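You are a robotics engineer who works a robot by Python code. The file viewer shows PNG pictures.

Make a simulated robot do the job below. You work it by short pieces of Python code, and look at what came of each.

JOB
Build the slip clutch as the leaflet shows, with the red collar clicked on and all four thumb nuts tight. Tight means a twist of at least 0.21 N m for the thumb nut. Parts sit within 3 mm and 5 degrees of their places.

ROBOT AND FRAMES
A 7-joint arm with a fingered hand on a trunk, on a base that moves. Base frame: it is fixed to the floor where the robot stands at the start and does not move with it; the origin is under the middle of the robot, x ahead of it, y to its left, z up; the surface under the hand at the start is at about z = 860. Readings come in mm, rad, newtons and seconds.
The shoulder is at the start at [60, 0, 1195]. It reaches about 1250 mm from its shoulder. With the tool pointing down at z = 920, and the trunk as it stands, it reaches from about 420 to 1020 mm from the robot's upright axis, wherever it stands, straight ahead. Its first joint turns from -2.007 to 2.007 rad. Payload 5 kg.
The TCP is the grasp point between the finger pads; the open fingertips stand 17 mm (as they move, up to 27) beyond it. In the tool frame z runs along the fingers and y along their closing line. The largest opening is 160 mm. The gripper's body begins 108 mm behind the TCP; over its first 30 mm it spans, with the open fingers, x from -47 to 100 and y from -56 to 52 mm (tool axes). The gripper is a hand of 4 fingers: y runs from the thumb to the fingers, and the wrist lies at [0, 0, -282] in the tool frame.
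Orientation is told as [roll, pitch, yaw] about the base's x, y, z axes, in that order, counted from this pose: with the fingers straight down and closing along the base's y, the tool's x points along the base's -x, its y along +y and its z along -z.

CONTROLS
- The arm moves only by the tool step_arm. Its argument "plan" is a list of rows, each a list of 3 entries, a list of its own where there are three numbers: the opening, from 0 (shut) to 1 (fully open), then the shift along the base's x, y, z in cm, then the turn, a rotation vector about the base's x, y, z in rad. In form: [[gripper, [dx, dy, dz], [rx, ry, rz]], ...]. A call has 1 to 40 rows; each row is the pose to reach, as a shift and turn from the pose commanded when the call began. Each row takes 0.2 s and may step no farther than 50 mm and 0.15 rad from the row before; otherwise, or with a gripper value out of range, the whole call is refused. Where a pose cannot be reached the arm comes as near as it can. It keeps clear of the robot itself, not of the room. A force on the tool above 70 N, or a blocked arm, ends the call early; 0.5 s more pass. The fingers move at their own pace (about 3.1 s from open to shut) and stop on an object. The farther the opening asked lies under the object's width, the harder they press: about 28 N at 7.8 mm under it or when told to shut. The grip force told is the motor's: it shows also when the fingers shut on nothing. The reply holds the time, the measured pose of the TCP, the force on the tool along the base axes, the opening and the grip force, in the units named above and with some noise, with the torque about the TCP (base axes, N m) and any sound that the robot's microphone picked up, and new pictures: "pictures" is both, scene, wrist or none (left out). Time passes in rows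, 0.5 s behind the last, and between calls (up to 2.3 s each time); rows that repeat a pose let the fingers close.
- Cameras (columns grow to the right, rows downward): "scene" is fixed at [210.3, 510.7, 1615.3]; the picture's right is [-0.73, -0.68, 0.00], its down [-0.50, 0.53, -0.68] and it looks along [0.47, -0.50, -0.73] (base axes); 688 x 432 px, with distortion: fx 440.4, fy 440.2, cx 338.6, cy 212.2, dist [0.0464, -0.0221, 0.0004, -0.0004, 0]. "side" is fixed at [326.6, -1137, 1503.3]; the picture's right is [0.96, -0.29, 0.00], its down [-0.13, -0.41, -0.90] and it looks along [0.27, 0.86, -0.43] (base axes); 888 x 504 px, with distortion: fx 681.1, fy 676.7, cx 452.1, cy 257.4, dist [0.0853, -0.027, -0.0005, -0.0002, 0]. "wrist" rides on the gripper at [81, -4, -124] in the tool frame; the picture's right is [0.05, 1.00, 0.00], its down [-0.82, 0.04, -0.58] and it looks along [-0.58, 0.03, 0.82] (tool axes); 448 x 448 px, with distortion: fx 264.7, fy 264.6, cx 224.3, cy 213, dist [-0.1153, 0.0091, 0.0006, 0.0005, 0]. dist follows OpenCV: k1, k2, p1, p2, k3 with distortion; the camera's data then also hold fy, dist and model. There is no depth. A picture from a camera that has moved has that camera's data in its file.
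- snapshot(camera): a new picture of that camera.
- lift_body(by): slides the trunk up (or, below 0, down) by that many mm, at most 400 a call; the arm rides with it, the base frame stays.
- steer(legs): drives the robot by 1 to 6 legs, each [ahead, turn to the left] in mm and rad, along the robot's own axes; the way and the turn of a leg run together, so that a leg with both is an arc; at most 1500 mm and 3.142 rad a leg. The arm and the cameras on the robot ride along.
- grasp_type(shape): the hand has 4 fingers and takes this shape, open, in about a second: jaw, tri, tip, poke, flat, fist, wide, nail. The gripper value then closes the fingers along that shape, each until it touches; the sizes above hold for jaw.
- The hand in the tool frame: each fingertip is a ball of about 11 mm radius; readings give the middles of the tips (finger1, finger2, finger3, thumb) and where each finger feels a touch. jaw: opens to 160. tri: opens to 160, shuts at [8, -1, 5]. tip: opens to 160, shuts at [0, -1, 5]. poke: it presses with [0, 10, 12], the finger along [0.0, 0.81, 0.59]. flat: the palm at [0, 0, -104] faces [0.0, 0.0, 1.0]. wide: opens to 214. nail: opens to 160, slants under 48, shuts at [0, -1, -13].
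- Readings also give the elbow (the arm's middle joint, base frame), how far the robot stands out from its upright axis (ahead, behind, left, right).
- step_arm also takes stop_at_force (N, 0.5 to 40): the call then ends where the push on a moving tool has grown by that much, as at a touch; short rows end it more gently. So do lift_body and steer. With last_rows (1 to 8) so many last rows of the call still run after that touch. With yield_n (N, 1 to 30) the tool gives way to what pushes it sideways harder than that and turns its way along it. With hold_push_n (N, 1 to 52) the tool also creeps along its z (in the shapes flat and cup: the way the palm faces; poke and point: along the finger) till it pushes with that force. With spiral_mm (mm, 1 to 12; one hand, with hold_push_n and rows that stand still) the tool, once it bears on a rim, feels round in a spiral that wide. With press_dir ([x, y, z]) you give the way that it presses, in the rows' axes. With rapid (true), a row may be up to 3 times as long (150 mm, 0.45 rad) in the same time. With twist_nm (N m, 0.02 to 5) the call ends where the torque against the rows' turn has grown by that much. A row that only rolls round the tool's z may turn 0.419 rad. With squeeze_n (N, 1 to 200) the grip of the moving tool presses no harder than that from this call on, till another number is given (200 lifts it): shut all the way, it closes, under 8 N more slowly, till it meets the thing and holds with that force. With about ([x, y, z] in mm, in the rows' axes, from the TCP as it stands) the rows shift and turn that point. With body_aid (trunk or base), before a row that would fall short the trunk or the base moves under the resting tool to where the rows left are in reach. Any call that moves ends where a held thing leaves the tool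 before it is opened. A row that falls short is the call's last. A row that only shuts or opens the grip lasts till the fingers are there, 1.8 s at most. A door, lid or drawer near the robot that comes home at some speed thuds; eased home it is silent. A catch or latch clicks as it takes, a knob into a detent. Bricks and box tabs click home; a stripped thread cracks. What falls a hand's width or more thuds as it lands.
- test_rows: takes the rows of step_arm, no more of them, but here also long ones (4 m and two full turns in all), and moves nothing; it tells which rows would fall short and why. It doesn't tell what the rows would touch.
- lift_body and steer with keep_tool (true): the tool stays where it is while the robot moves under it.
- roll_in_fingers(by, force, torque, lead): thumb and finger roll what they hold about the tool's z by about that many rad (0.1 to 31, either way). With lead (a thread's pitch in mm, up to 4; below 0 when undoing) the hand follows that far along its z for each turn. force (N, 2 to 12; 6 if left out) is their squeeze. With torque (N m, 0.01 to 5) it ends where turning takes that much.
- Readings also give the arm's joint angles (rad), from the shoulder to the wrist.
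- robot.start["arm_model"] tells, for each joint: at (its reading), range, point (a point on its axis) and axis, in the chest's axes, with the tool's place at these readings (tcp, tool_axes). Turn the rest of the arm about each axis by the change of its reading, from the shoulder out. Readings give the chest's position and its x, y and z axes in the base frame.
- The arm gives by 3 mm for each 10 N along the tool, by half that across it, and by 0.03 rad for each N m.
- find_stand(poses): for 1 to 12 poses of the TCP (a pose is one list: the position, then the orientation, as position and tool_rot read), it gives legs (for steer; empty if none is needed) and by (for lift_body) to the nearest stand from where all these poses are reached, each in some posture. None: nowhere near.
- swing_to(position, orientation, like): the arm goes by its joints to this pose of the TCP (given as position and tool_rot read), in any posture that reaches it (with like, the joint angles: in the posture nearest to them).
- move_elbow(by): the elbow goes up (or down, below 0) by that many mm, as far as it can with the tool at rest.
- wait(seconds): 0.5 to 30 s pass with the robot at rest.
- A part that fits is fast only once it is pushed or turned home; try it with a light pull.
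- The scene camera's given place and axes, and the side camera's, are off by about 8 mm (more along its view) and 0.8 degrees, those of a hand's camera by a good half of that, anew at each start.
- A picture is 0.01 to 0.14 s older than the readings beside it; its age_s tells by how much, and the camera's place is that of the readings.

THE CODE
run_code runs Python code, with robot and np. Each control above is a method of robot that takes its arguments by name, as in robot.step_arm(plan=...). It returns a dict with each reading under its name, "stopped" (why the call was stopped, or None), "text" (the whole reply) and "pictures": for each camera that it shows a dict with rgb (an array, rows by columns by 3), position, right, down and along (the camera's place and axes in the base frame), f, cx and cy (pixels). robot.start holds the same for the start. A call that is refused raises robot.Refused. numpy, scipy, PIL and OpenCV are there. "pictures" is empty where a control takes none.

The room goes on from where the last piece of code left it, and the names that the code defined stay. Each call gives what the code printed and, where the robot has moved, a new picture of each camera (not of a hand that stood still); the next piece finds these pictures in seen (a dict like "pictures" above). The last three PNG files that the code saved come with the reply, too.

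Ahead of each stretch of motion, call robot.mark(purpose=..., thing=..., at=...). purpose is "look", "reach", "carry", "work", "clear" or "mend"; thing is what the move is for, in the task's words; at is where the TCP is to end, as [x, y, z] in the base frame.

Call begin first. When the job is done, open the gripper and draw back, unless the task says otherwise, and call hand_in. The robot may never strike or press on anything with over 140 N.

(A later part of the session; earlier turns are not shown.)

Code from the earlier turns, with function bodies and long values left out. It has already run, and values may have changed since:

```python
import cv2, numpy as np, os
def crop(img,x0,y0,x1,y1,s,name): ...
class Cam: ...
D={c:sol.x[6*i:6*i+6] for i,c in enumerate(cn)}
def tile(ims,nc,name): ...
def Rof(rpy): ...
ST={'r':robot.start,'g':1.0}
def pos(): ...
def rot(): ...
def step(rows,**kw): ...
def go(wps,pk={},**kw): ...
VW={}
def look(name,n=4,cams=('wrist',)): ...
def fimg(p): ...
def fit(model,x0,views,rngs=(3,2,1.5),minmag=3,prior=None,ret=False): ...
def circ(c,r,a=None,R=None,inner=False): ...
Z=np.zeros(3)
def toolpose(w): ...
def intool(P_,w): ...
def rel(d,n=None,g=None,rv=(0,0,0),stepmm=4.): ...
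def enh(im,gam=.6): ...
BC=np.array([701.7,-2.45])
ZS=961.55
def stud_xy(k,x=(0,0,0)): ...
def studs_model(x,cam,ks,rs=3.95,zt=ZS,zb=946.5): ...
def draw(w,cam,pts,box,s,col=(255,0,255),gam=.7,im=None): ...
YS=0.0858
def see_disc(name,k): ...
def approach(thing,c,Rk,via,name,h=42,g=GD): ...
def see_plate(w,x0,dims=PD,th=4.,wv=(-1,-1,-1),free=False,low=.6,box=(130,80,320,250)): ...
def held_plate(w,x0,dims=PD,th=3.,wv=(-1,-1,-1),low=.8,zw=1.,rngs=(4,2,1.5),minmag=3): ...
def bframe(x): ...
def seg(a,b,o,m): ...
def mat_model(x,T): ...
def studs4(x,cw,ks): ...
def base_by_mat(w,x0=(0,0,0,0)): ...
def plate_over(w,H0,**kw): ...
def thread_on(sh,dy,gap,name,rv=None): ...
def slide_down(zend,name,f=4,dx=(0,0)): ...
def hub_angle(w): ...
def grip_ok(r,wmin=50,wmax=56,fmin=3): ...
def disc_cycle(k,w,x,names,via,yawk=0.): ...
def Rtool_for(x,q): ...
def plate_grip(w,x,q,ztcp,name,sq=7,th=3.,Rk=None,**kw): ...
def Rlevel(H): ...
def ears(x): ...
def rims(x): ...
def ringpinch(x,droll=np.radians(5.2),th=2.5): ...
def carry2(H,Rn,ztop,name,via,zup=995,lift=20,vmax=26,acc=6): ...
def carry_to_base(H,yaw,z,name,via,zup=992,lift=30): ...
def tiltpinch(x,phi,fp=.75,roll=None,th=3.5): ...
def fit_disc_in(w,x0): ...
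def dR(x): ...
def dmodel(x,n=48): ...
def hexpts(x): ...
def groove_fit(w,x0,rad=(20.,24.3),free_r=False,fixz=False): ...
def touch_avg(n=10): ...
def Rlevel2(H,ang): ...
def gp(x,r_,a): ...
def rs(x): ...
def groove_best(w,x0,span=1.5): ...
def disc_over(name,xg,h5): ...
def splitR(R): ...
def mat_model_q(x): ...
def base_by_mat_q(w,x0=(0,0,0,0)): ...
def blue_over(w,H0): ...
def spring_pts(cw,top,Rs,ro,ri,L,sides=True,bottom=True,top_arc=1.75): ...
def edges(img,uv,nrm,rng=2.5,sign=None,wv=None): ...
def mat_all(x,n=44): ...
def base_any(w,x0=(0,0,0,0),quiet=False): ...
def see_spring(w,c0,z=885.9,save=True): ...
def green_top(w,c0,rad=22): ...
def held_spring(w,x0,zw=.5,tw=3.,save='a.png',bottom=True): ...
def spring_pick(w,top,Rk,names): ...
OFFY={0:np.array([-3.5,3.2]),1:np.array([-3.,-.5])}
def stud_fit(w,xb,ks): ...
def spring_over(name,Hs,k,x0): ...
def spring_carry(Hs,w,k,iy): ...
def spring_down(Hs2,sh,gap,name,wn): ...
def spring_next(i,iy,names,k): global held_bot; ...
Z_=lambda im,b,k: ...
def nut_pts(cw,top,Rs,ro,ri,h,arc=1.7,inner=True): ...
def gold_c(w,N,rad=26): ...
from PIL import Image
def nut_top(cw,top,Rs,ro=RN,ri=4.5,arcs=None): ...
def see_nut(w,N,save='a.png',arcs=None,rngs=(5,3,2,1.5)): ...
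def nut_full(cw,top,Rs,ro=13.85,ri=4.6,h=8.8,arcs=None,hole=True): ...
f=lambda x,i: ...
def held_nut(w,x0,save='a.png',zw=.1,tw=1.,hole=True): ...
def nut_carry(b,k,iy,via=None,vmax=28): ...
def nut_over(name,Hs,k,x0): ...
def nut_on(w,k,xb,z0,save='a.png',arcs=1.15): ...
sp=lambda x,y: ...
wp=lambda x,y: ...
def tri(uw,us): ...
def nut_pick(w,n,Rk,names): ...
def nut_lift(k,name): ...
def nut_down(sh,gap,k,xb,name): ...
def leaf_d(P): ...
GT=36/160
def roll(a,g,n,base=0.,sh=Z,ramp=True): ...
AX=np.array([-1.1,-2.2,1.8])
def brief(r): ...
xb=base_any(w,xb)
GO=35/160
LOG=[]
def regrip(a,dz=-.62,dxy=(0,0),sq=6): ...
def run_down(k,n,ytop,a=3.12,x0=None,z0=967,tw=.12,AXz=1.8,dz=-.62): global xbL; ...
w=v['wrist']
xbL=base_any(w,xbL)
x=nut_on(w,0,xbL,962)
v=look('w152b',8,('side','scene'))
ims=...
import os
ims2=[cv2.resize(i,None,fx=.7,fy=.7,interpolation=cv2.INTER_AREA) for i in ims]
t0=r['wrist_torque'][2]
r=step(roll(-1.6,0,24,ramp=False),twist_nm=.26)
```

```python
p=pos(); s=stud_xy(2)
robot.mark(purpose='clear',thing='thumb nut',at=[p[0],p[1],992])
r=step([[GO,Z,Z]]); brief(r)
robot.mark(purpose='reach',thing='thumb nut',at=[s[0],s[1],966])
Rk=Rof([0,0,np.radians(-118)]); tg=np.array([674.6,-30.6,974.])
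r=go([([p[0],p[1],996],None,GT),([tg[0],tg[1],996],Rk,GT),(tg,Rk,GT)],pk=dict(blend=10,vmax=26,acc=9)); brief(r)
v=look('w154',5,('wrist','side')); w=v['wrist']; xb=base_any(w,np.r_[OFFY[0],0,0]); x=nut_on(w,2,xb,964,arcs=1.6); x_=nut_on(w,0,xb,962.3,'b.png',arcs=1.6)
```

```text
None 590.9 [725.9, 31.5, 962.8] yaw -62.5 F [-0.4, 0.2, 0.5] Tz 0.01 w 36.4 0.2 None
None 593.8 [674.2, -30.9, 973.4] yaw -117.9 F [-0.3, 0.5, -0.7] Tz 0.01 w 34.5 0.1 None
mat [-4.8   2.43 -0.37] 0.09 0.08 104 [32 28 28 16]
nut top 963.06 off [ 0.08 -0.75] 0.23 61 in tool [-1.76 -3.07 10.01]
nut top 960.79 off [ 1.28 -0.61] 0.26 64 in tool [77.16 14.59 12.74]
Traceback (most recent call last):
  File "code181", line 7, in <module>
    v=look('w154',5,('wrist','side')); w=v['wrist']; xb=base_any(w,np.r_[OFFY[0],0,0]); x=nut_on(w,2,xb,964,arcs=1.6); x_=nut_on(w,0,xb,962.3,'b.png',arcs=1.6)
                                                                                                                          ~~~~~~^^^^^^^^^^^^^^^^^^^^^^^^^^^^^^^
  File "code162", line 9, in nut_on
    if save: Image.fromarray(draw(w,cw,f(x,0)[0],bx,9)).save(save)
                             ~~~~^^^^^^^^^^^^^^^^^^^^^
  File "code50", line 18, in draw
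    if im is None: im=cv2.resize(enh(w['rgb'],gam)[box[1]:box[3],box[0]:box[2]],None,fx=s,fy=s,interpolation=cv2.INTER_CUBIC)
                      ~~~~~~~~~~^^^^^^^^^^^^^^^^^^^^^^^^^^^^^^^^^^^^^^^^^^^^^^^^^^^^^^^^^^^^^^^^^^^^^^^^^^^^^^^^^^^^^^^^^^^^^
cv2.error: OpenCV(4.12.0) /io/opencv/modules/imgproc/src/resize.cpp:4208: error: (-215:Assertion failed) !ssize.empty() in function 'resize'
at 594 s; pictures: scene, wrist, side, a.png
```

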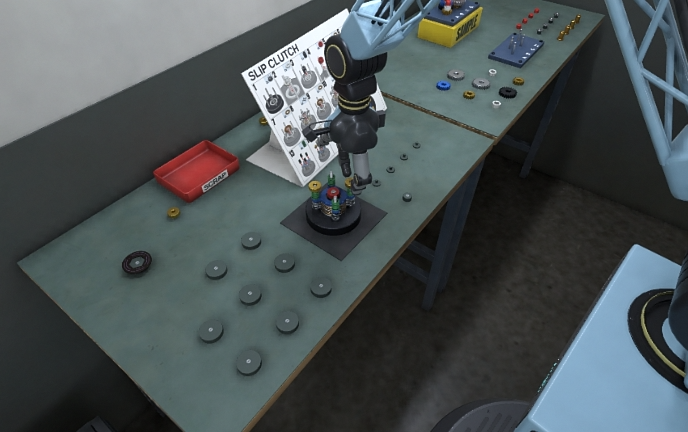

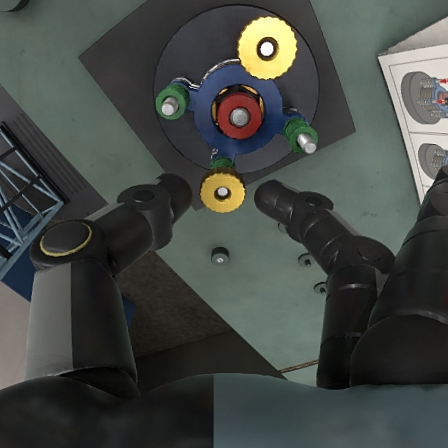

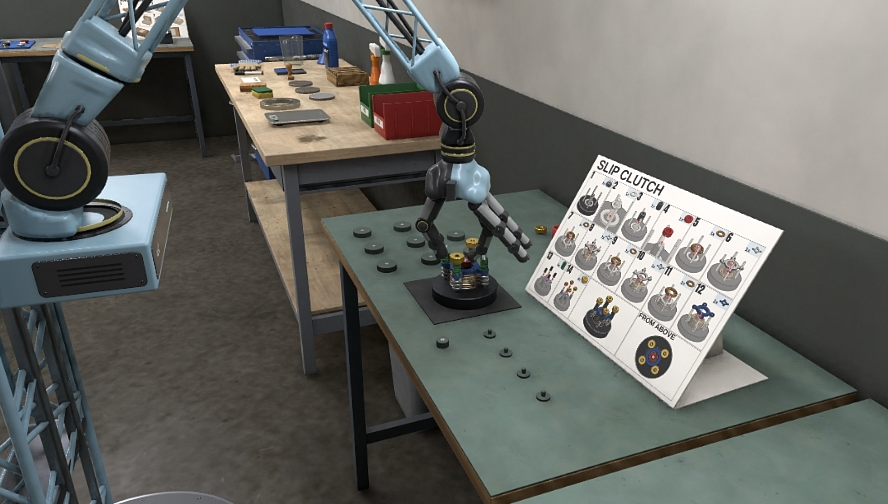

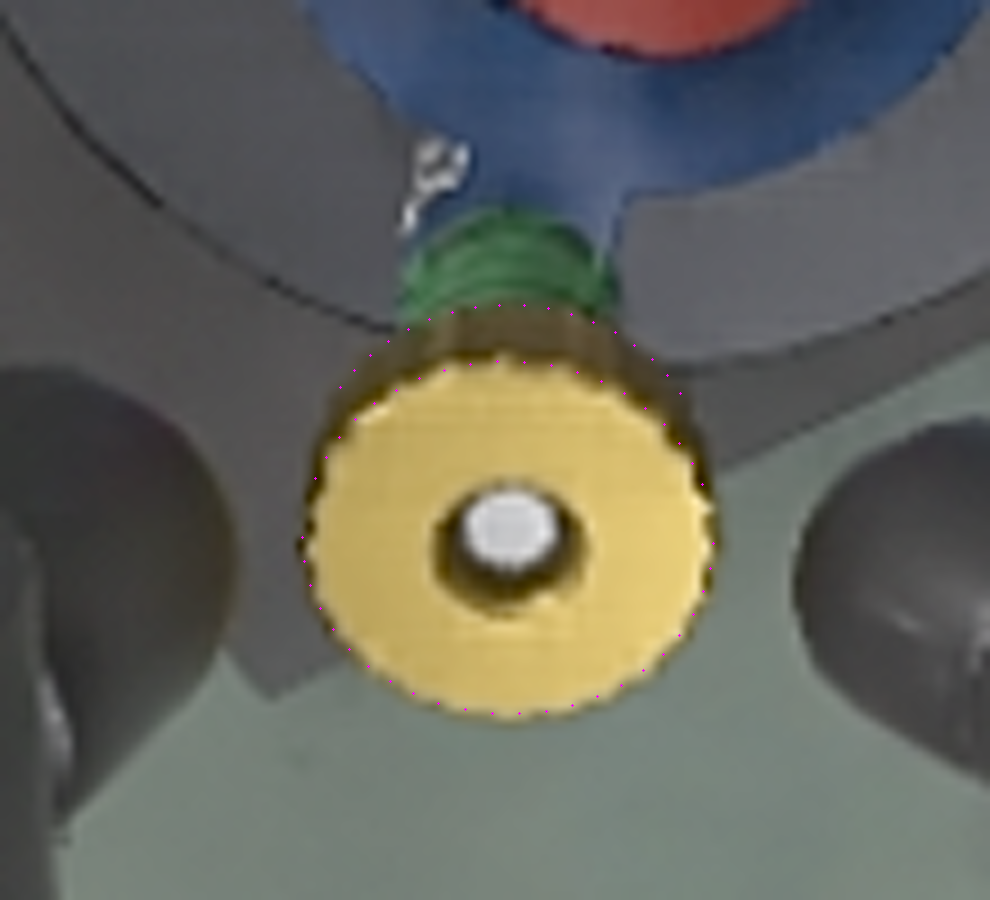

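```python
def nut_grab(w,x,AXz=1.8,sq=12):
    p_,R_=toolpose(w); d=R_@(intool(x,w)-np.r_[AX[:2],AXz]); print('move',d)
    robot.mark(purpose='work',thing='thumb nut',at=list(pos()+d))
    r=step(rel(d,2,g=GT)+[[0,d/10,Z]]*2,squeeze_n=sq); brief(r); print(r['fingertips'],r.get('touch')); grip_ok(r,19,29); return r
def run_down(k,n,ytop,a=3.12,x0=None,z0=967,tw=.12,AXz=1.8,dz=-.62,sq=12,first=False):
    """ytop: yaw at which a stroke starts"""
    global xbL
    dxy=np.zeros(2)
    for i in range(n):
        if not(first and i==0):
            back=(ytop-ST['r']['tool_rot'][2])%(2*np.pi); assert back<3.5
            r=regrip(back,dz,dxy,sq); grip_ok(r,19,29)
        r=step(roll(-a,0,10),twist_nm=tw); brief(r)
        if r['stopped']: print(r['fingertips'],r.get('touch')); return r
        w=look('run',2,('wrist',))['wrist']; xbL=base_any(w,x0,quiet=True); x=nut_on(w,k,xbL,z0-.6,None); z0=x[2]-xbL[3]
        e=intool(x,w)-np.r_[AX[:2],AXz]; LOG.append((k,z0,e))
        dz=float(np.clip(-e[2]*.8-.55,-2,.5))
        assert np.abs(e).max()<3
        if r['wrist_torque'][2]>.1: return r
    return r
r=nut_grab(w,x)
r=run_down(2,4,np.radians(-118),a=2.85,x0=(1.5,3.5,0,0),z0=963.6,first=True)
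print(r['joint angles'])
```

```text
move [-1.06 -0.13 -8.22]
None 596.0 [673.7, -32.1, 965.3] yaw -117.9 F [0.1, 0.5, -0.4] Tz -0.03 w 22.1 11.8 None
[[30.1, 107.6, -2.8], [0.1, 22.5, 5.6], [-30.1, 108.9, -2.1], [0.7, -23.6, 3.9]] [None, [0.4, 14.8, 6.5], None, [0.1, -13.5, 3.7]]
None 598.4 [674.1, -29.6, 965.4] yaw 78.6 F [1.4, 3.7, 0.3] Tz 0.16 w 20.9 12.1 None
nut top 962.88 off [-0.08  0.58] 0.15 61 in tool [-0.96 -2.69  2.6 ]
[-0.613, 0.771, -0.881, 1.936, 0.808, 0.838, 2.628]
at 598 s; pictures: scene, wrist, side
```

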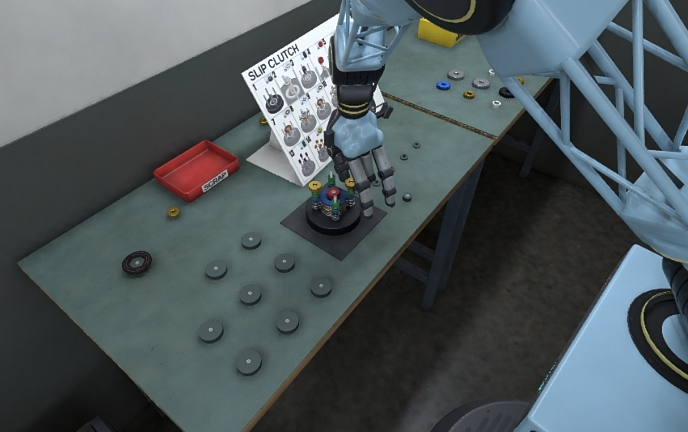

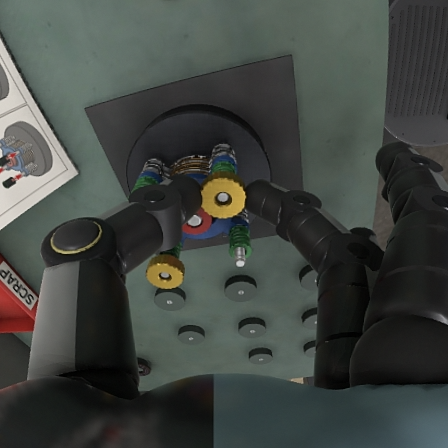

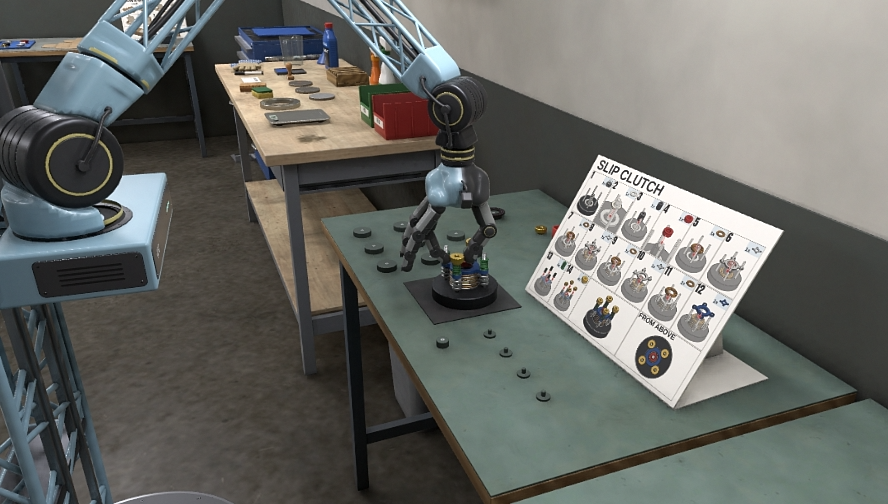

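```python
r=regrip(2.5,dz=-1.0,sq=24); brief(r); print(r['fingertips'],r.get('touch')); grip_ok(r,19,29)
r=step(roll(-2.0,0,30,ramp=False),twist_nm=.27); brief(r); print(r['wrist_torque'],r['fingertips'],r.get('touch'))
v=look('w155',5,('wrist','side')); w=v['wrist']; xb=base_any(w,np.r_[-3,4,0,0]); x=nut_on(w,2,xb,962.3); crop(v['side']['rgb'],425,205,510,305,9,'b.png')
```

```text
None 603.0 [672.3, -31.8, 963.9] yaw -138.1 F [-1.9, -1.3, 0.1] Tz 0.02 w 21.9 23.9 None
[[29.5, 112.2, -4.2], [-0.2, 20.7, 5.7], [-30.3, 113.8, -5.6], [-0.5, -22.7, 4.1]] [None, [1.4, 13.5, 5.7], None, [3.5, -14.0, 4.2]]
stopped in row 22: the torque grew by the amount asked; the commanded pose is now the measured one 608.4 [668.1, -26.9, 964.2] yaw 142.6 F [-8.3, 5.5, 0.3] Tz -0.04 w 20.5 24.1 None
[-0.01, 0.05, -0.04] [[29.9, 93.9, 5.7], [0.1, 18.8, 4.8], [-29.7, 95.2, 3.8], [0.1, -20.6, 3.7]] [None, [3.8, 11.8, 5.0], None, [4.9, -12.3, 2.7]]
mat [-2.45  5.82 -0.17] 0.04 0.07 111 [23 36 37 15]
nut top 963.17 off [ 2.28 -2.65] 0.24 56 in tool [ 7.88 -2.54  0.39]
at 608 s; pictures: scene, wrist, side, a.png, b.png
```

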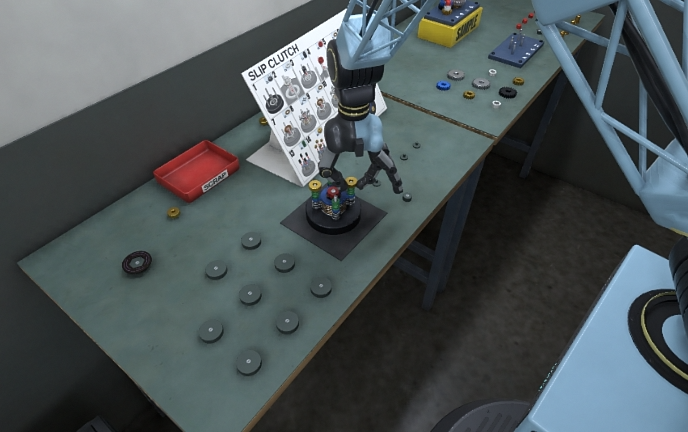

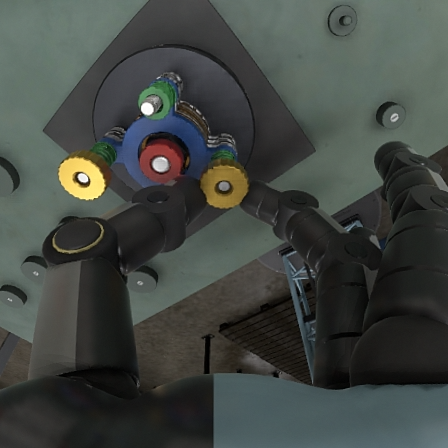

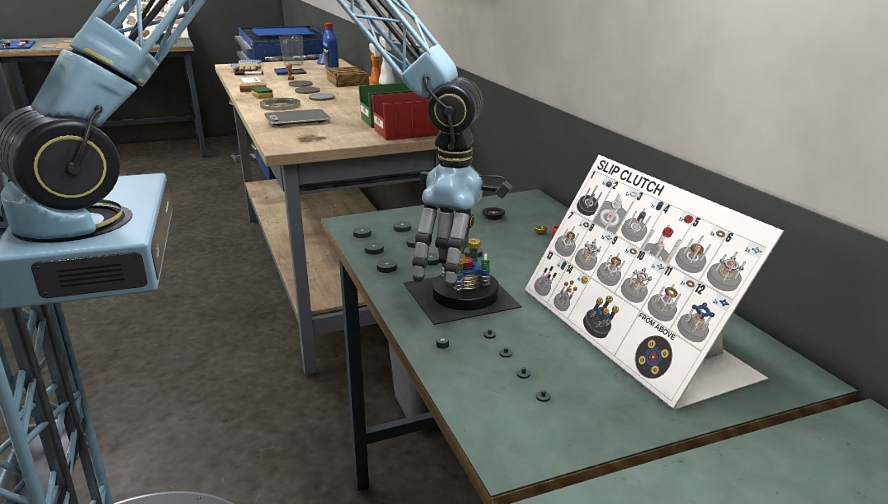

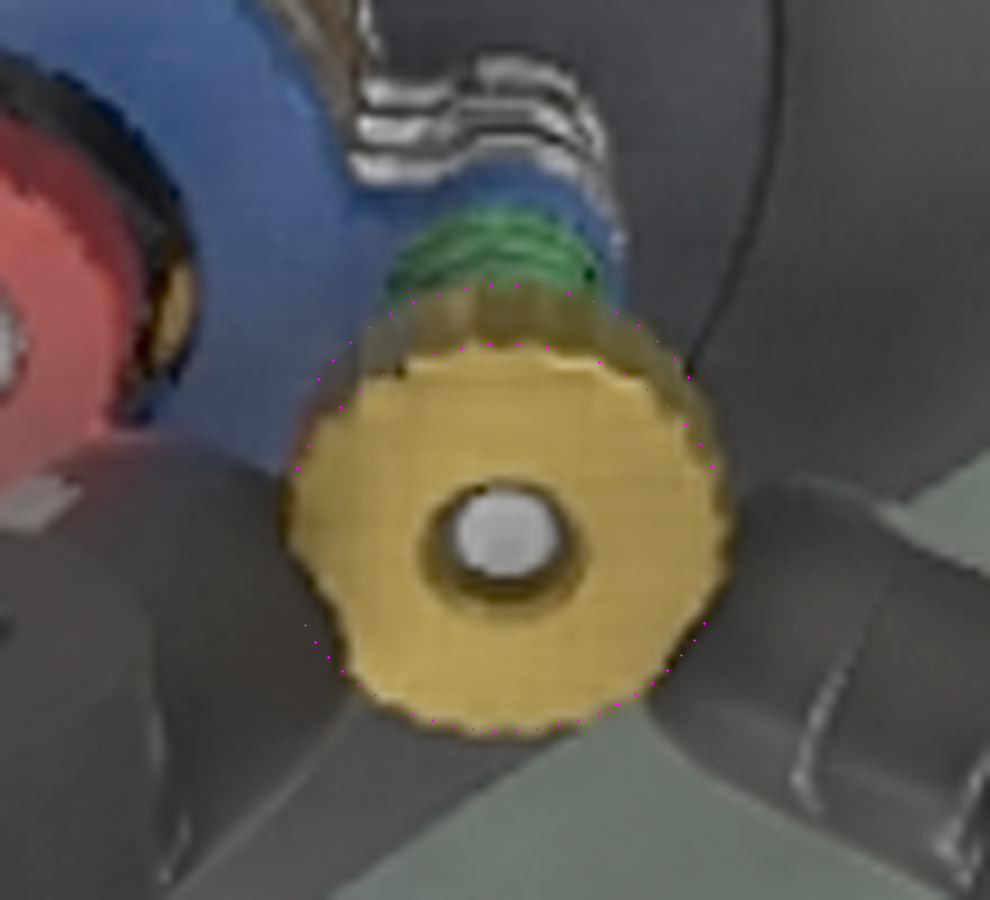

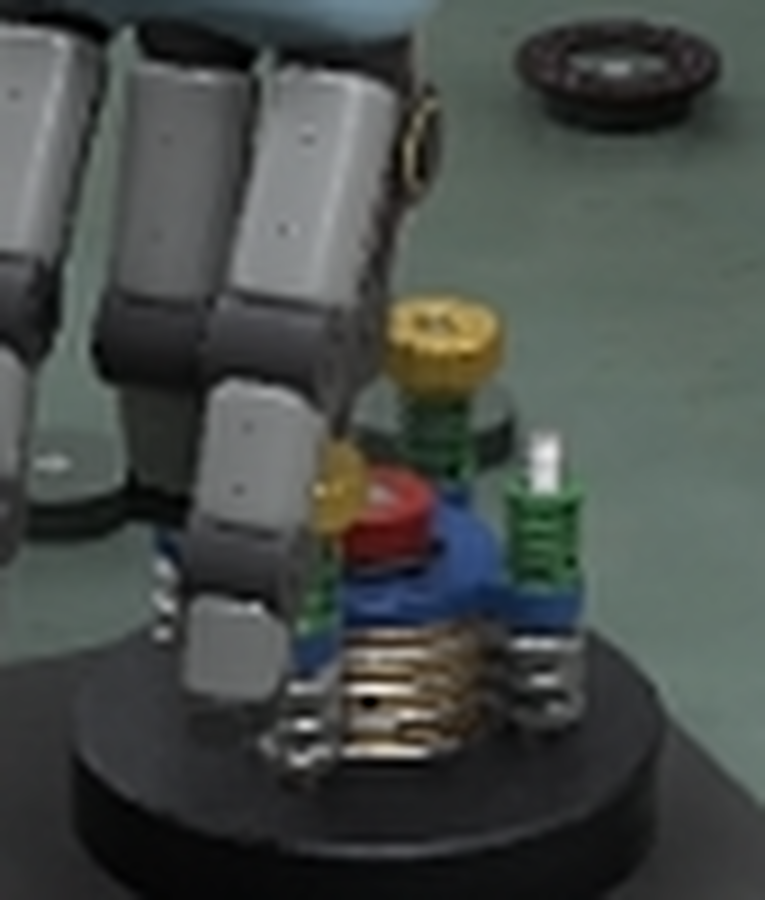

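```python
robot.mark(purpose='mend',thing='thumb nut',at=list(pos()))
r=step([[GT,Z,Z],[GT,Z,Z]]); brief(r)
v=look('w156',6,('wrist','side','scene')); w=v['wrist']; xb=base_any(w,xb); x=nut_on(w,2,xb,962.3,None,arcs=1.5)
ims=[cv2.resize(enh(VW[n]['side']['rgb'],.8)[238:316,426:504],None,fx=6,fy=6,interpolation=cv2.INTER_CUBIC) for n in('w152b','w155','w156')]
tile(ims,3,'d.png')
```

```text
None 610.5 [666.7, -25.4, 963.4] yaw 142.4 F [-0.6, -0.1, -0.3] Tz -0.04 w 35.7 0.1 None
mat [-1.9   4.77  0.02] 0.04 0.07 103 [19 34 36 13]
nut top 959.17 off [0.02 0.03] 0.21 9 in tool [ 7.23 -2.71  3.3 ]
at 611 s; pictures: scene, wrist, side, d.png
```

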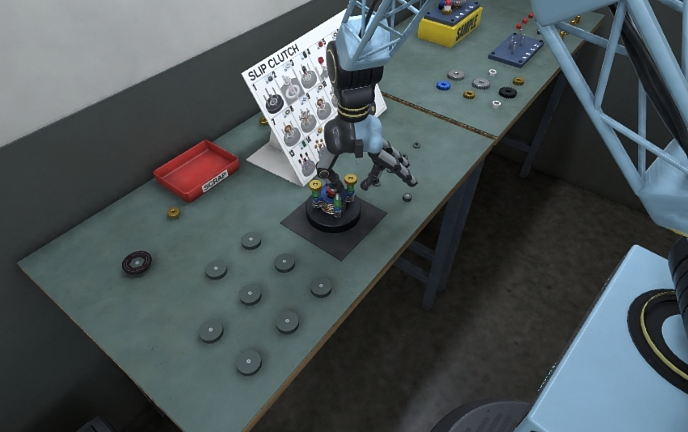

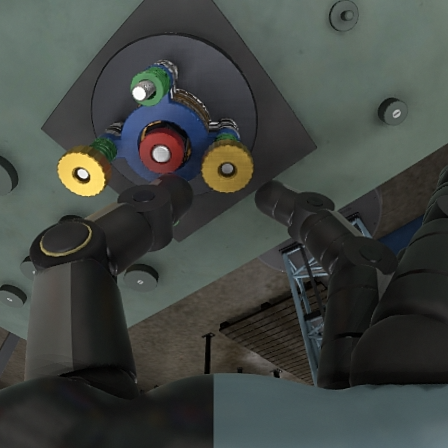

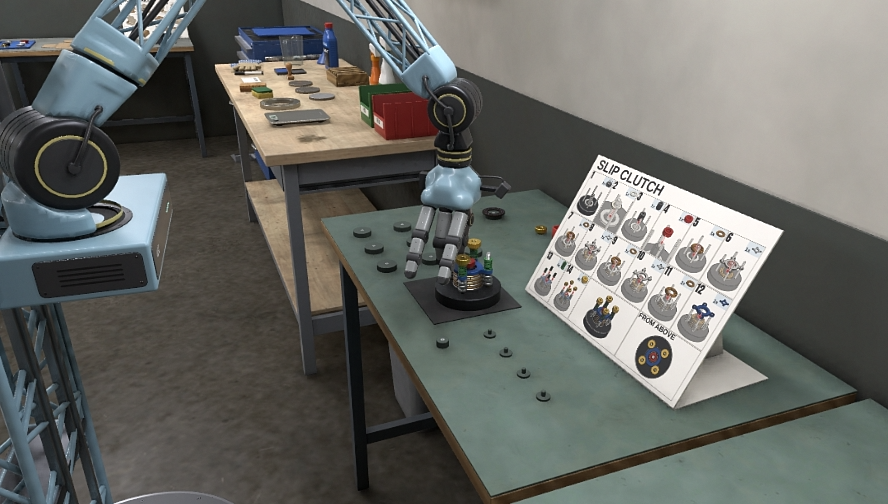

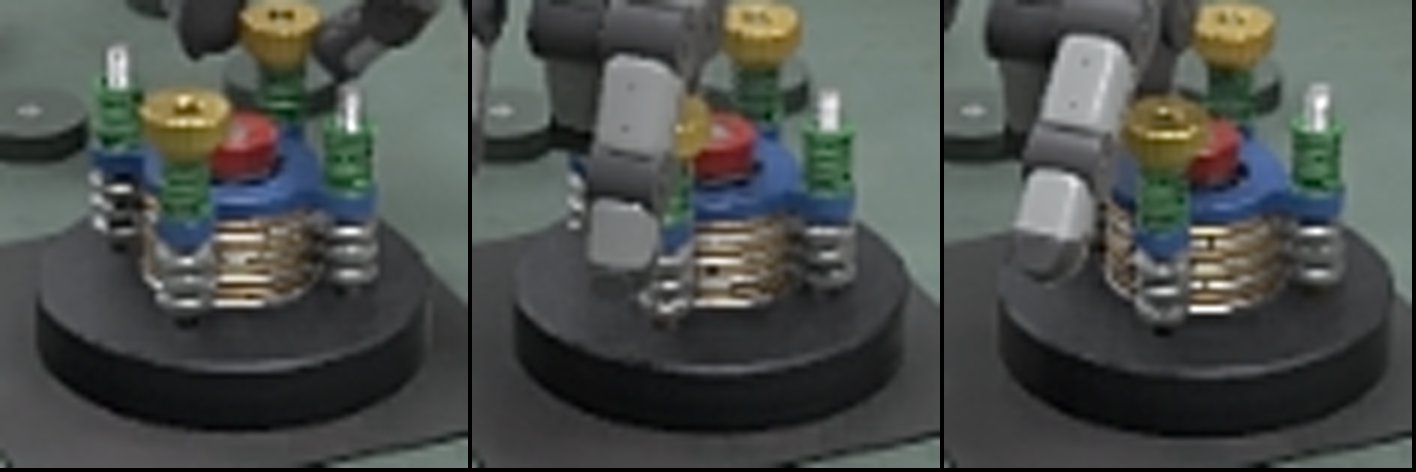

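```python
def base_rim(cw,c,r,z,a=None): return circ(np.r_[c,z],r,np.linspace(0,2*np.pi,72,endpoint=False) if a is None else a)
# calibrate the rim and the collar on the earlier picture w154
def clutch_pts(w,x,xb,nuts,studs,zn=962.0):
    """x=(dx,dy,dyaw) of the clutch in the picture frame"""
    cw=Cam(w,D['wrist']); out=[]; dz=xb[3]
    for k in nuts:
        z=nuts[k]+dz; top=np.r_[stud_xy(k,x),z]; P_,T_,O_,W=nut_top(cw,top,np.eye(3),13.85,4.6); out.append((P_[:-12],T_[:-12],O_[:-12],W[:-12]))
    if studs:
        P_,T_,O_=studs_model(np.array(x[:3]),cw,studs,4.0,ZS+dz,945.6+dz); out.append((P_,T_,O_,np.tile([-1,-1,-1.],(len(P_),1))))
    c=np.r_[BC+x[:2],938.7+dz]; v=cw.C-c; a0=np.arctan2(v[1],v[0])
    P_,T_,O_=circ(c,RCOL,a0+np.pi+np.linspace(-1.6,1.6,24)); out.append((P_,T_,O_,np.tile([-2,1,1.],(24,1))))
    return [np.concatenate([o[i] for o in out]) for i in range(4)]
w=VW['w154']['wrist']; xb154=base_any(w,np.r_[OFFY[0],0,0]); cw=Cam(w,D['wrist'])
def f(x,i):
    c=np.r_[BC+x[:2],938.7+xb154[3]]; v=cw.C-c; a0=np.arctan2(v[1],v[0]); return (*circ(c,x[2],a0+np.pi+np.linspace(-1.6,1.6,24)),(-2,1,1))
xx,e,n=fit(f,np.r_[xb154[:2],13.5],[(fimg(w),cw)],(4,2,1.5)); print('collar',xx-np.r_[xb154[:2],0],e,n); RCOL=xx[2]
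def find_clutch(w,xb,x0,nuts,studs,save='a.png',rngs=(6,4,2,1.5)):
    cw=Cam(w,D['wrist']); f=lambda x,i:clutch_pts(w,x,xb,nuts,studs)
    x,e,n=fit(f,x0,[(fimg(w),cw)],rngs,minmag=4)
    print('clutch',x[:2],np.degrees(x[2]).round(2),'against mat',x[:2]-xb[:2],np.degrees(x[2]-xb[2]).round(2),round(e,2),n)
    if save:
        uv=cw.proj(f(x,0)[0]); lo=np.maximum(uv.min(0)-15,0).astype(int); hi=np.minimum(uv.max(0)+15,448).astype(int)
        Image.fromarray(draw(w,cw,f(x,0)[0],np.r_[lo,hi],5,gam=.8)).save(save)
    return x
find_clutch(w,xb154,xb154[:3],{0:962,2:963.5},[1,3],'b.png')
w=VW['w156']['wrist']; cw=Cam(w,D['wrist']); xb156=xb.copy()
a=cw.onz(np.array([83.,174]),962)[:2]; b=cw.onz(np.array([227.,170]),962.5)[:2]; print(a,b,np.linalg.norm(a-b))
x0=np.r_[(a+b)/2-BC,np.arctan2(*(a-b)[::-1])-YS-np.pi/4]; print(x0)
xc=find_clutch(w,xb156,x0,{0:962,2:962.5},[3],'e.png')
```

```text
mat [-4.8   2.43 -0.37] 0.09 0.08 104 [32 28 28 16]
collar [ 0.51 -0.35 13.54] 0.11242858716364437 24
clutch [-4.06  2.03] -0.38 against mat [ 0.73 -0.4 ] -0.48 0.36 161
[726.76  29.78] [682.43 -36.53] 79.7638892005769
[ 2.9  -0.92  0.11]
clutch [ 3.17 -0.52] 6.72 against mat [ 5.07 -5.29] 6.68 0.36 123
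at 611 s; pictures: b.png, e.png
```

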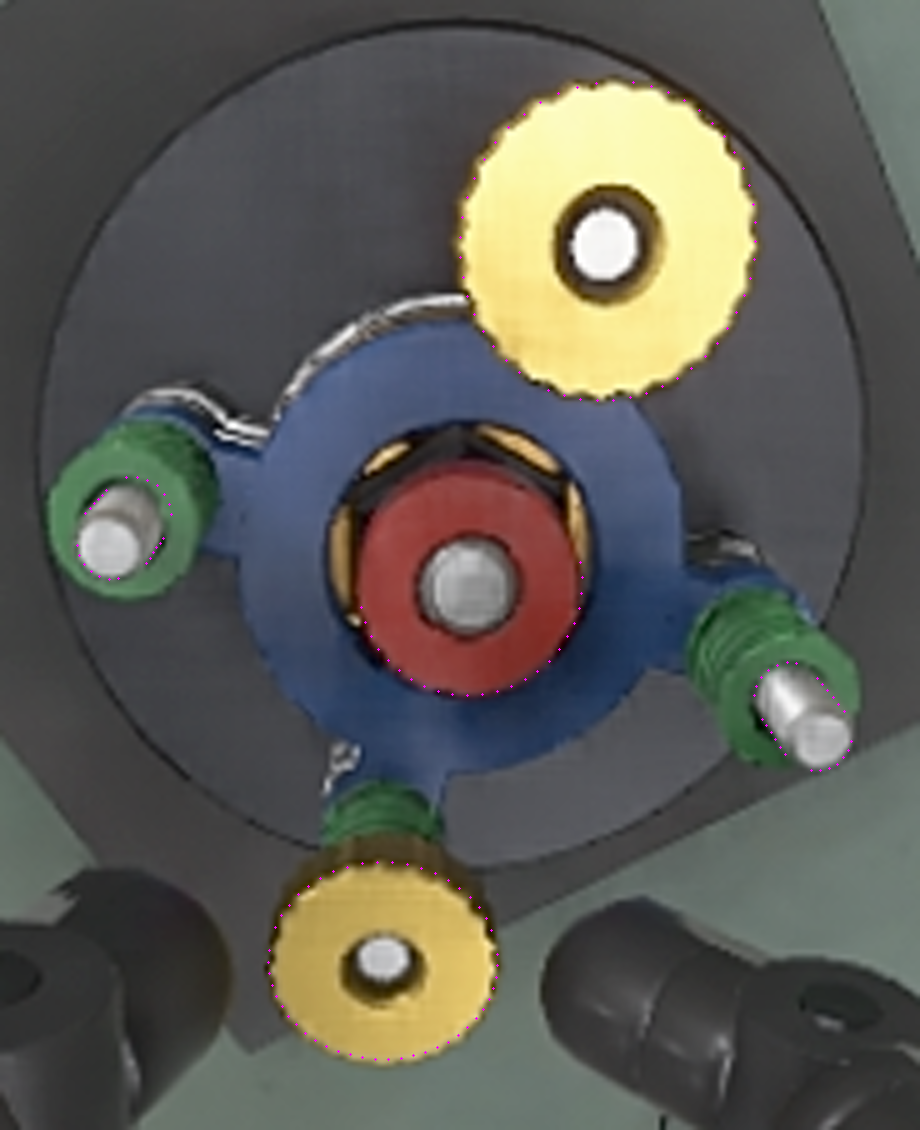

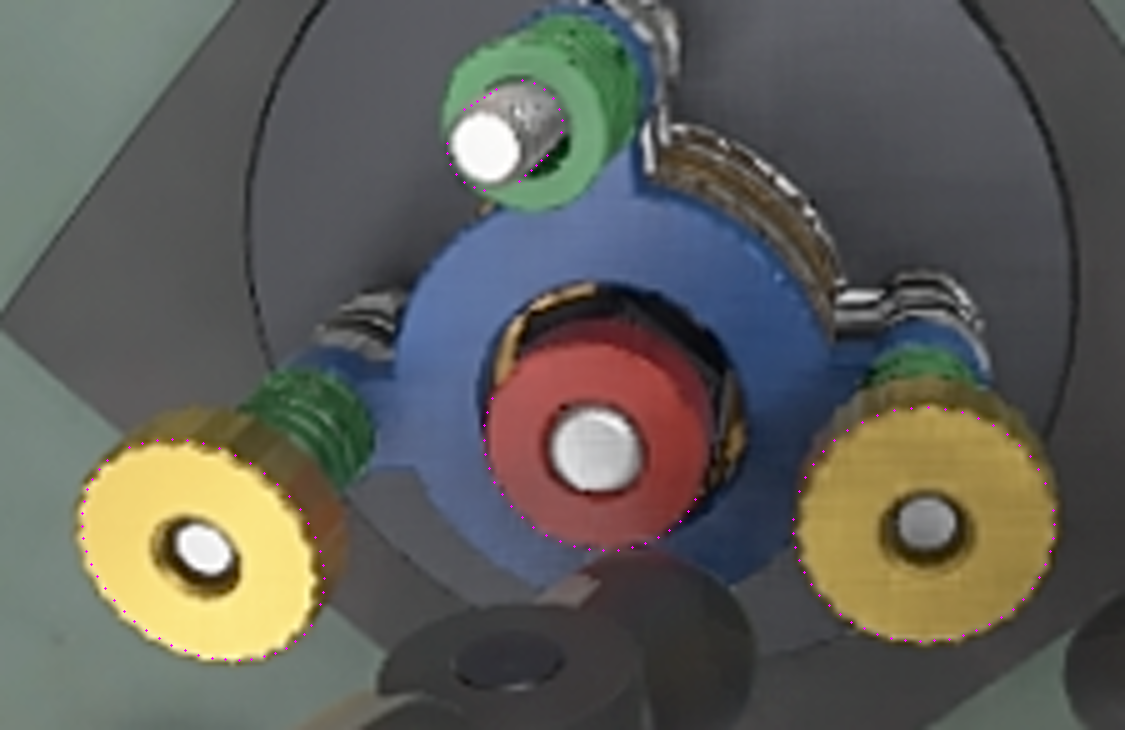

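```python
w=VW['w156']['wrist']; p_,R_=toolpose(w); xq=np.r_[xc,xb156[3]]
x=nut_on(w,2,xq,962.5,None,arcs=1.6); d=R_@(intool(x,w)-np.r_[AX[:2],1.8]); print(d)
robot.mark(purpose='mend',thing='thumb nut',at=list(pos()+d))
back=(np.radians(-128)-ST['r']['tool_rot'][2])%(2*np.pi); print(back)
rows=rel(d,3,g=GT); rows+=roll(back,GT,6,sh=d/10)
r=step(rows); brief(r)
v=look('w157',5,('wrist','side')); w=v['wrist']; xb=base_any(w,np.r_[OFFY[0],0,0]); xc=find_clutch(w,xb,xb[:3]+np.r_[5,-5.3,.117],{0:962,2:962.5},[1,3],'e.png')
x=nut_on(w,2,np.r_[xc,xb[3]],962.5,arcs=1.6)
```

```text
nut top 962.82 off [-0.02 -0.25] 0.19 57 in tool [19.24 -1.42 -0.46]
[ 15.66 -13.04   2.05]
1.5641638646268445
None 612.7 [687.2, -42.0, 965.2] yaw -127.6 F [-0.1, 0.4, -0.4] Tz -0.01 w 36.2 0.1 None
mat [-4.21  3.92 -0.88] 0.58 0.1 97 [31 23 22 21]
clutch [ 1.47 -1.74] 7.01 against mat [ 5.68 -5.66] 6.42 0.35 156
nut top 963.14 off [ 0.01 -0.06] 0.17 61 in tool [-1.27 -7.63  2.35]
at 613 s; pictures: scene, wrist, side, e.png, a.png
```

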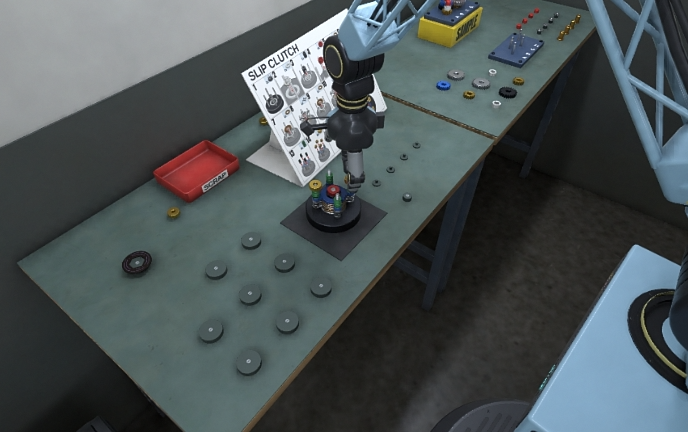

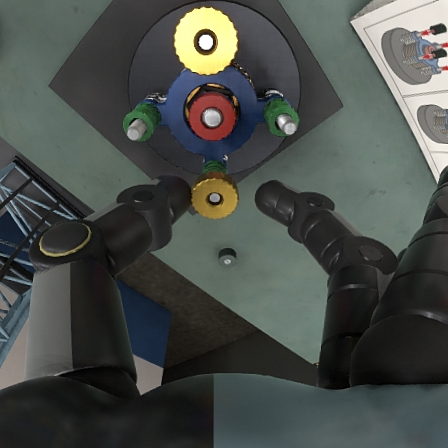

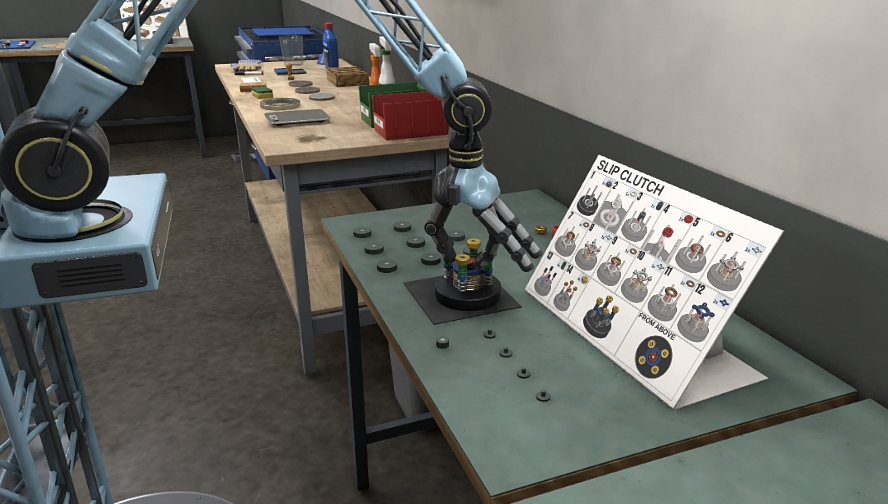

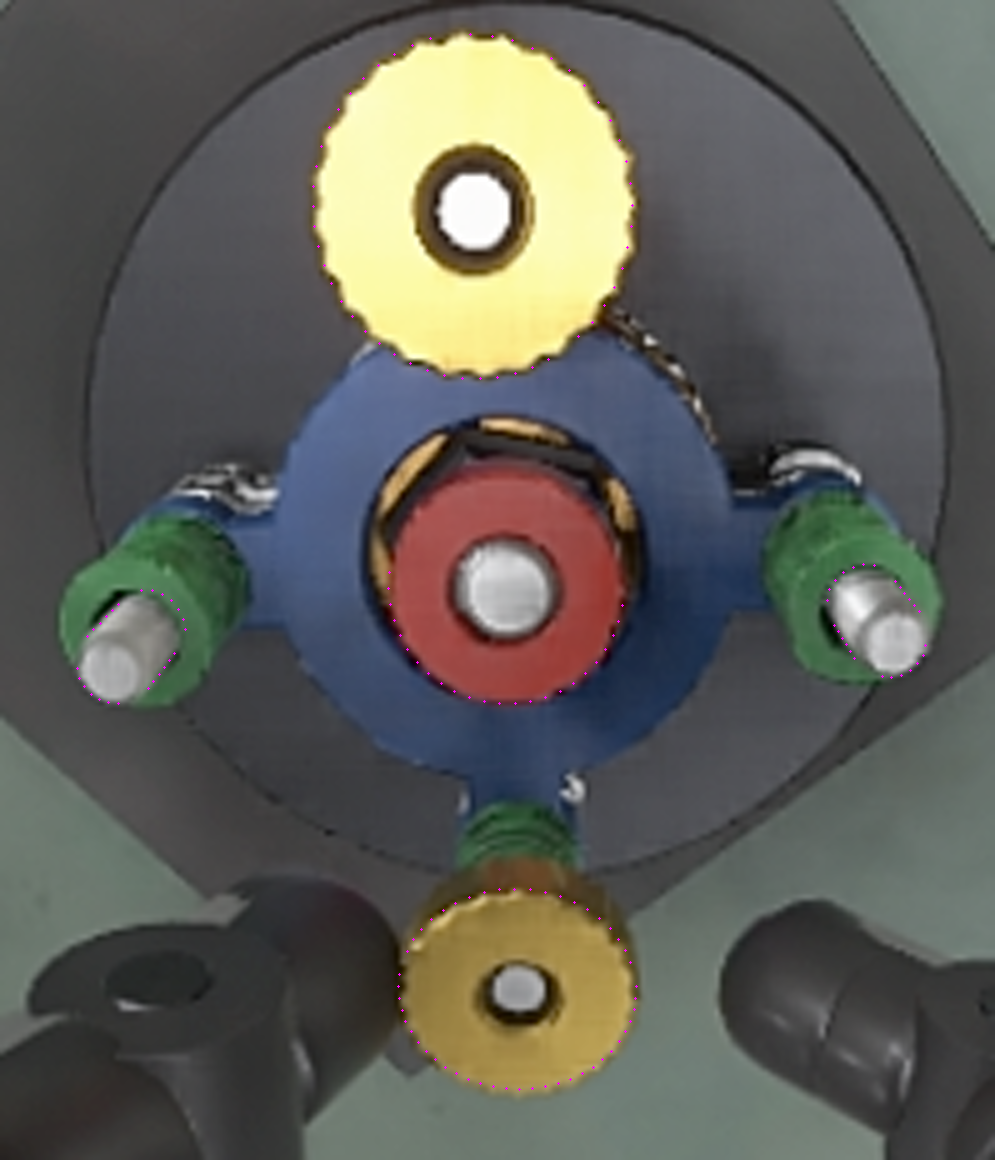

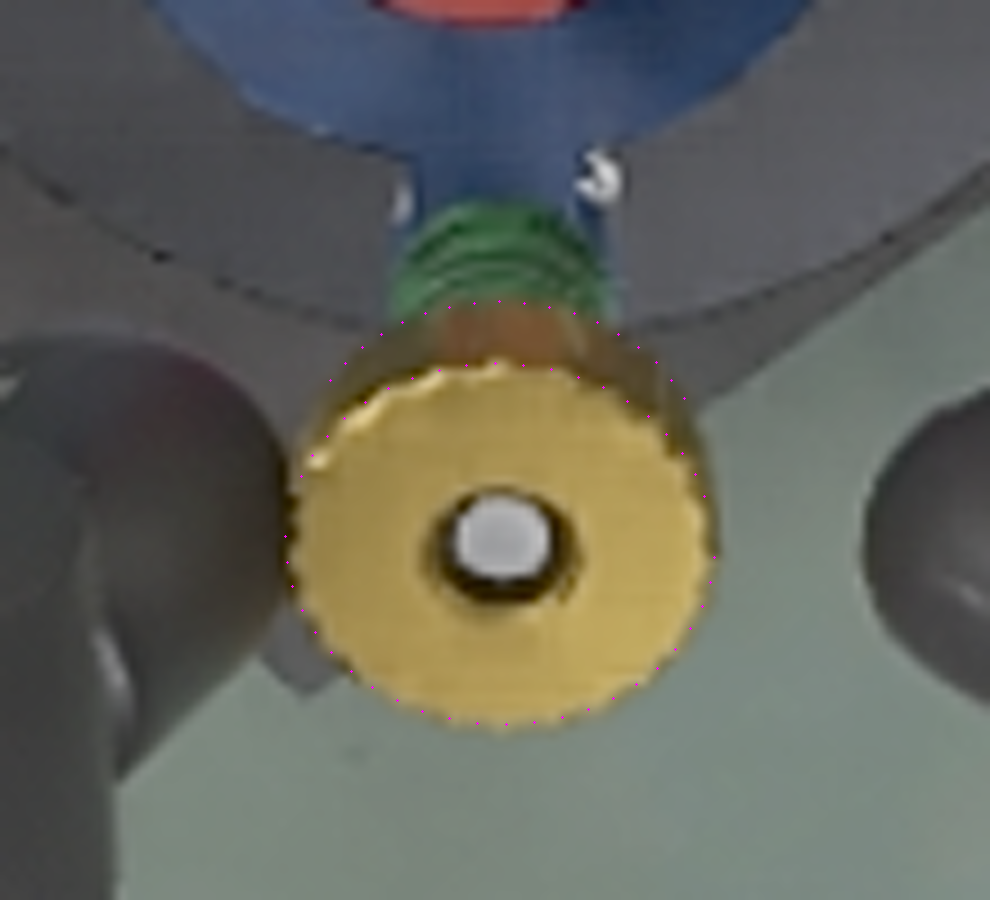

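```python
p_,R_=toolpose(w); d=R_@(intool(x,w)-np.r_[AX[:2],1.5]); print(d)
r=step(rel(d,2,g=GT)+[[GT,d/10,Z]]); brief(r)
w=look('w158',4,('wrist',))['wrist']; xb=base_any(w,xb,quiet=True); xc=find_clutch(w,xb,xb[:3]+np.r_[5.7,-5.7,.112],{0:962,2:962.8},[1,3],None); x=nut_on(w,2,np.r_[xc,xb[3]],962.8,None,arcs=1.6)
e=intool(x,w)-AX; print('off',e); assert abs(e[0])<1.0 and abs(e[1])<2
r=step([[0,Z,Z]]*2,squeeze_n=16); brief(r); print(r['fingertips'],r.get('touch')); grip_ok(r,19,29)
r=step(rel([-9.6,8.8,0],8),stop_at_force=22); brief(r); print(r['wrist_torque'],r['fingertips'],r.get('touch'))
v=look('w159',5,('wrist','side')); w=v['wrist']; xb=base_any(w,xb)
cw=Cam(w,D['wrist']); xh,bot,Rs,_=held_nut(w,np.r_[AX,0,0],None,hole=False,zw=.5,tw=5); 
def guess(w,xb,nut_xy,k,yaw): return np.r_[nut_xy-(stud_xy(k,(0,0,yaw))),yaw]
xc=find_clutch(w,xb,guess(w,xb,bot[:2],2,.03),{0:962,2:962.8},[1,3],'e.png',rngs=(9,6,4,2,1.5))
```

```text
[-4.4   3.18 -0.88]
None 613.6 [683.2, -39.2, 965.8] yaw -127.8 F [0.0, 0.8, -0.1] Tz 0.02 w 36.1 0.0 None
clutch [ 1.45 -1.81] 6.56 against mat [ 5.59 -5.57] 6.44 0.33 162
nut top 963.12 off [ 0.02 -0.07] 0.15 62 in tool [-1.07 -2.73  1.88]
off [ 0.03 -0.53  0.08]
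None 615.3 [683.1, -39.1, 965.3] yaw -127.8 F [-0.3, 0.7, -1.3] Tz 0.03 w 23.0 16.1 None
[[29.5, 106.4, -0.8], [0.2, 21.2, 5.4], [-30.9, 105.5, -1.9], [0.3, -23.2, 3.7]] [None, [-0.2, 14.6, 5.7], None, [-0.7, -13.3, 4.0]]
None 617.4 [675.9, -32.8, 965.0] yaw -127.9 F [8.7, -9.3, 0.8] Tz -0.04 w 21.4 15.2 None
[-0.12, -0.11, -0.04] [[29.3, 94.3, 4.0], [-0.2, 26.0, 6.8], [-29.9, 94.8, 4.8], [-0.2, -19.5, 3.6]] [None, [-0.7, 18.6, 7.3], None, [0.6, -8.0, 3.7]]
mat [-4.07  4.01  0.2 ] -0.05 0.07 92 [31 24 16 20]
held nut [-1.3  -1.15  1.85] [13.39 -0.95] 0.27 23 bottom in tool [-1.53  2.1  15.47] axis [-10.39   9.17]
clutch [-0.77 -0.58] 4.27 against mat [ 3.3  -4.59] 4.33 0.33 149
at 617 s; pictures: scene, wrist, side, e.png
```

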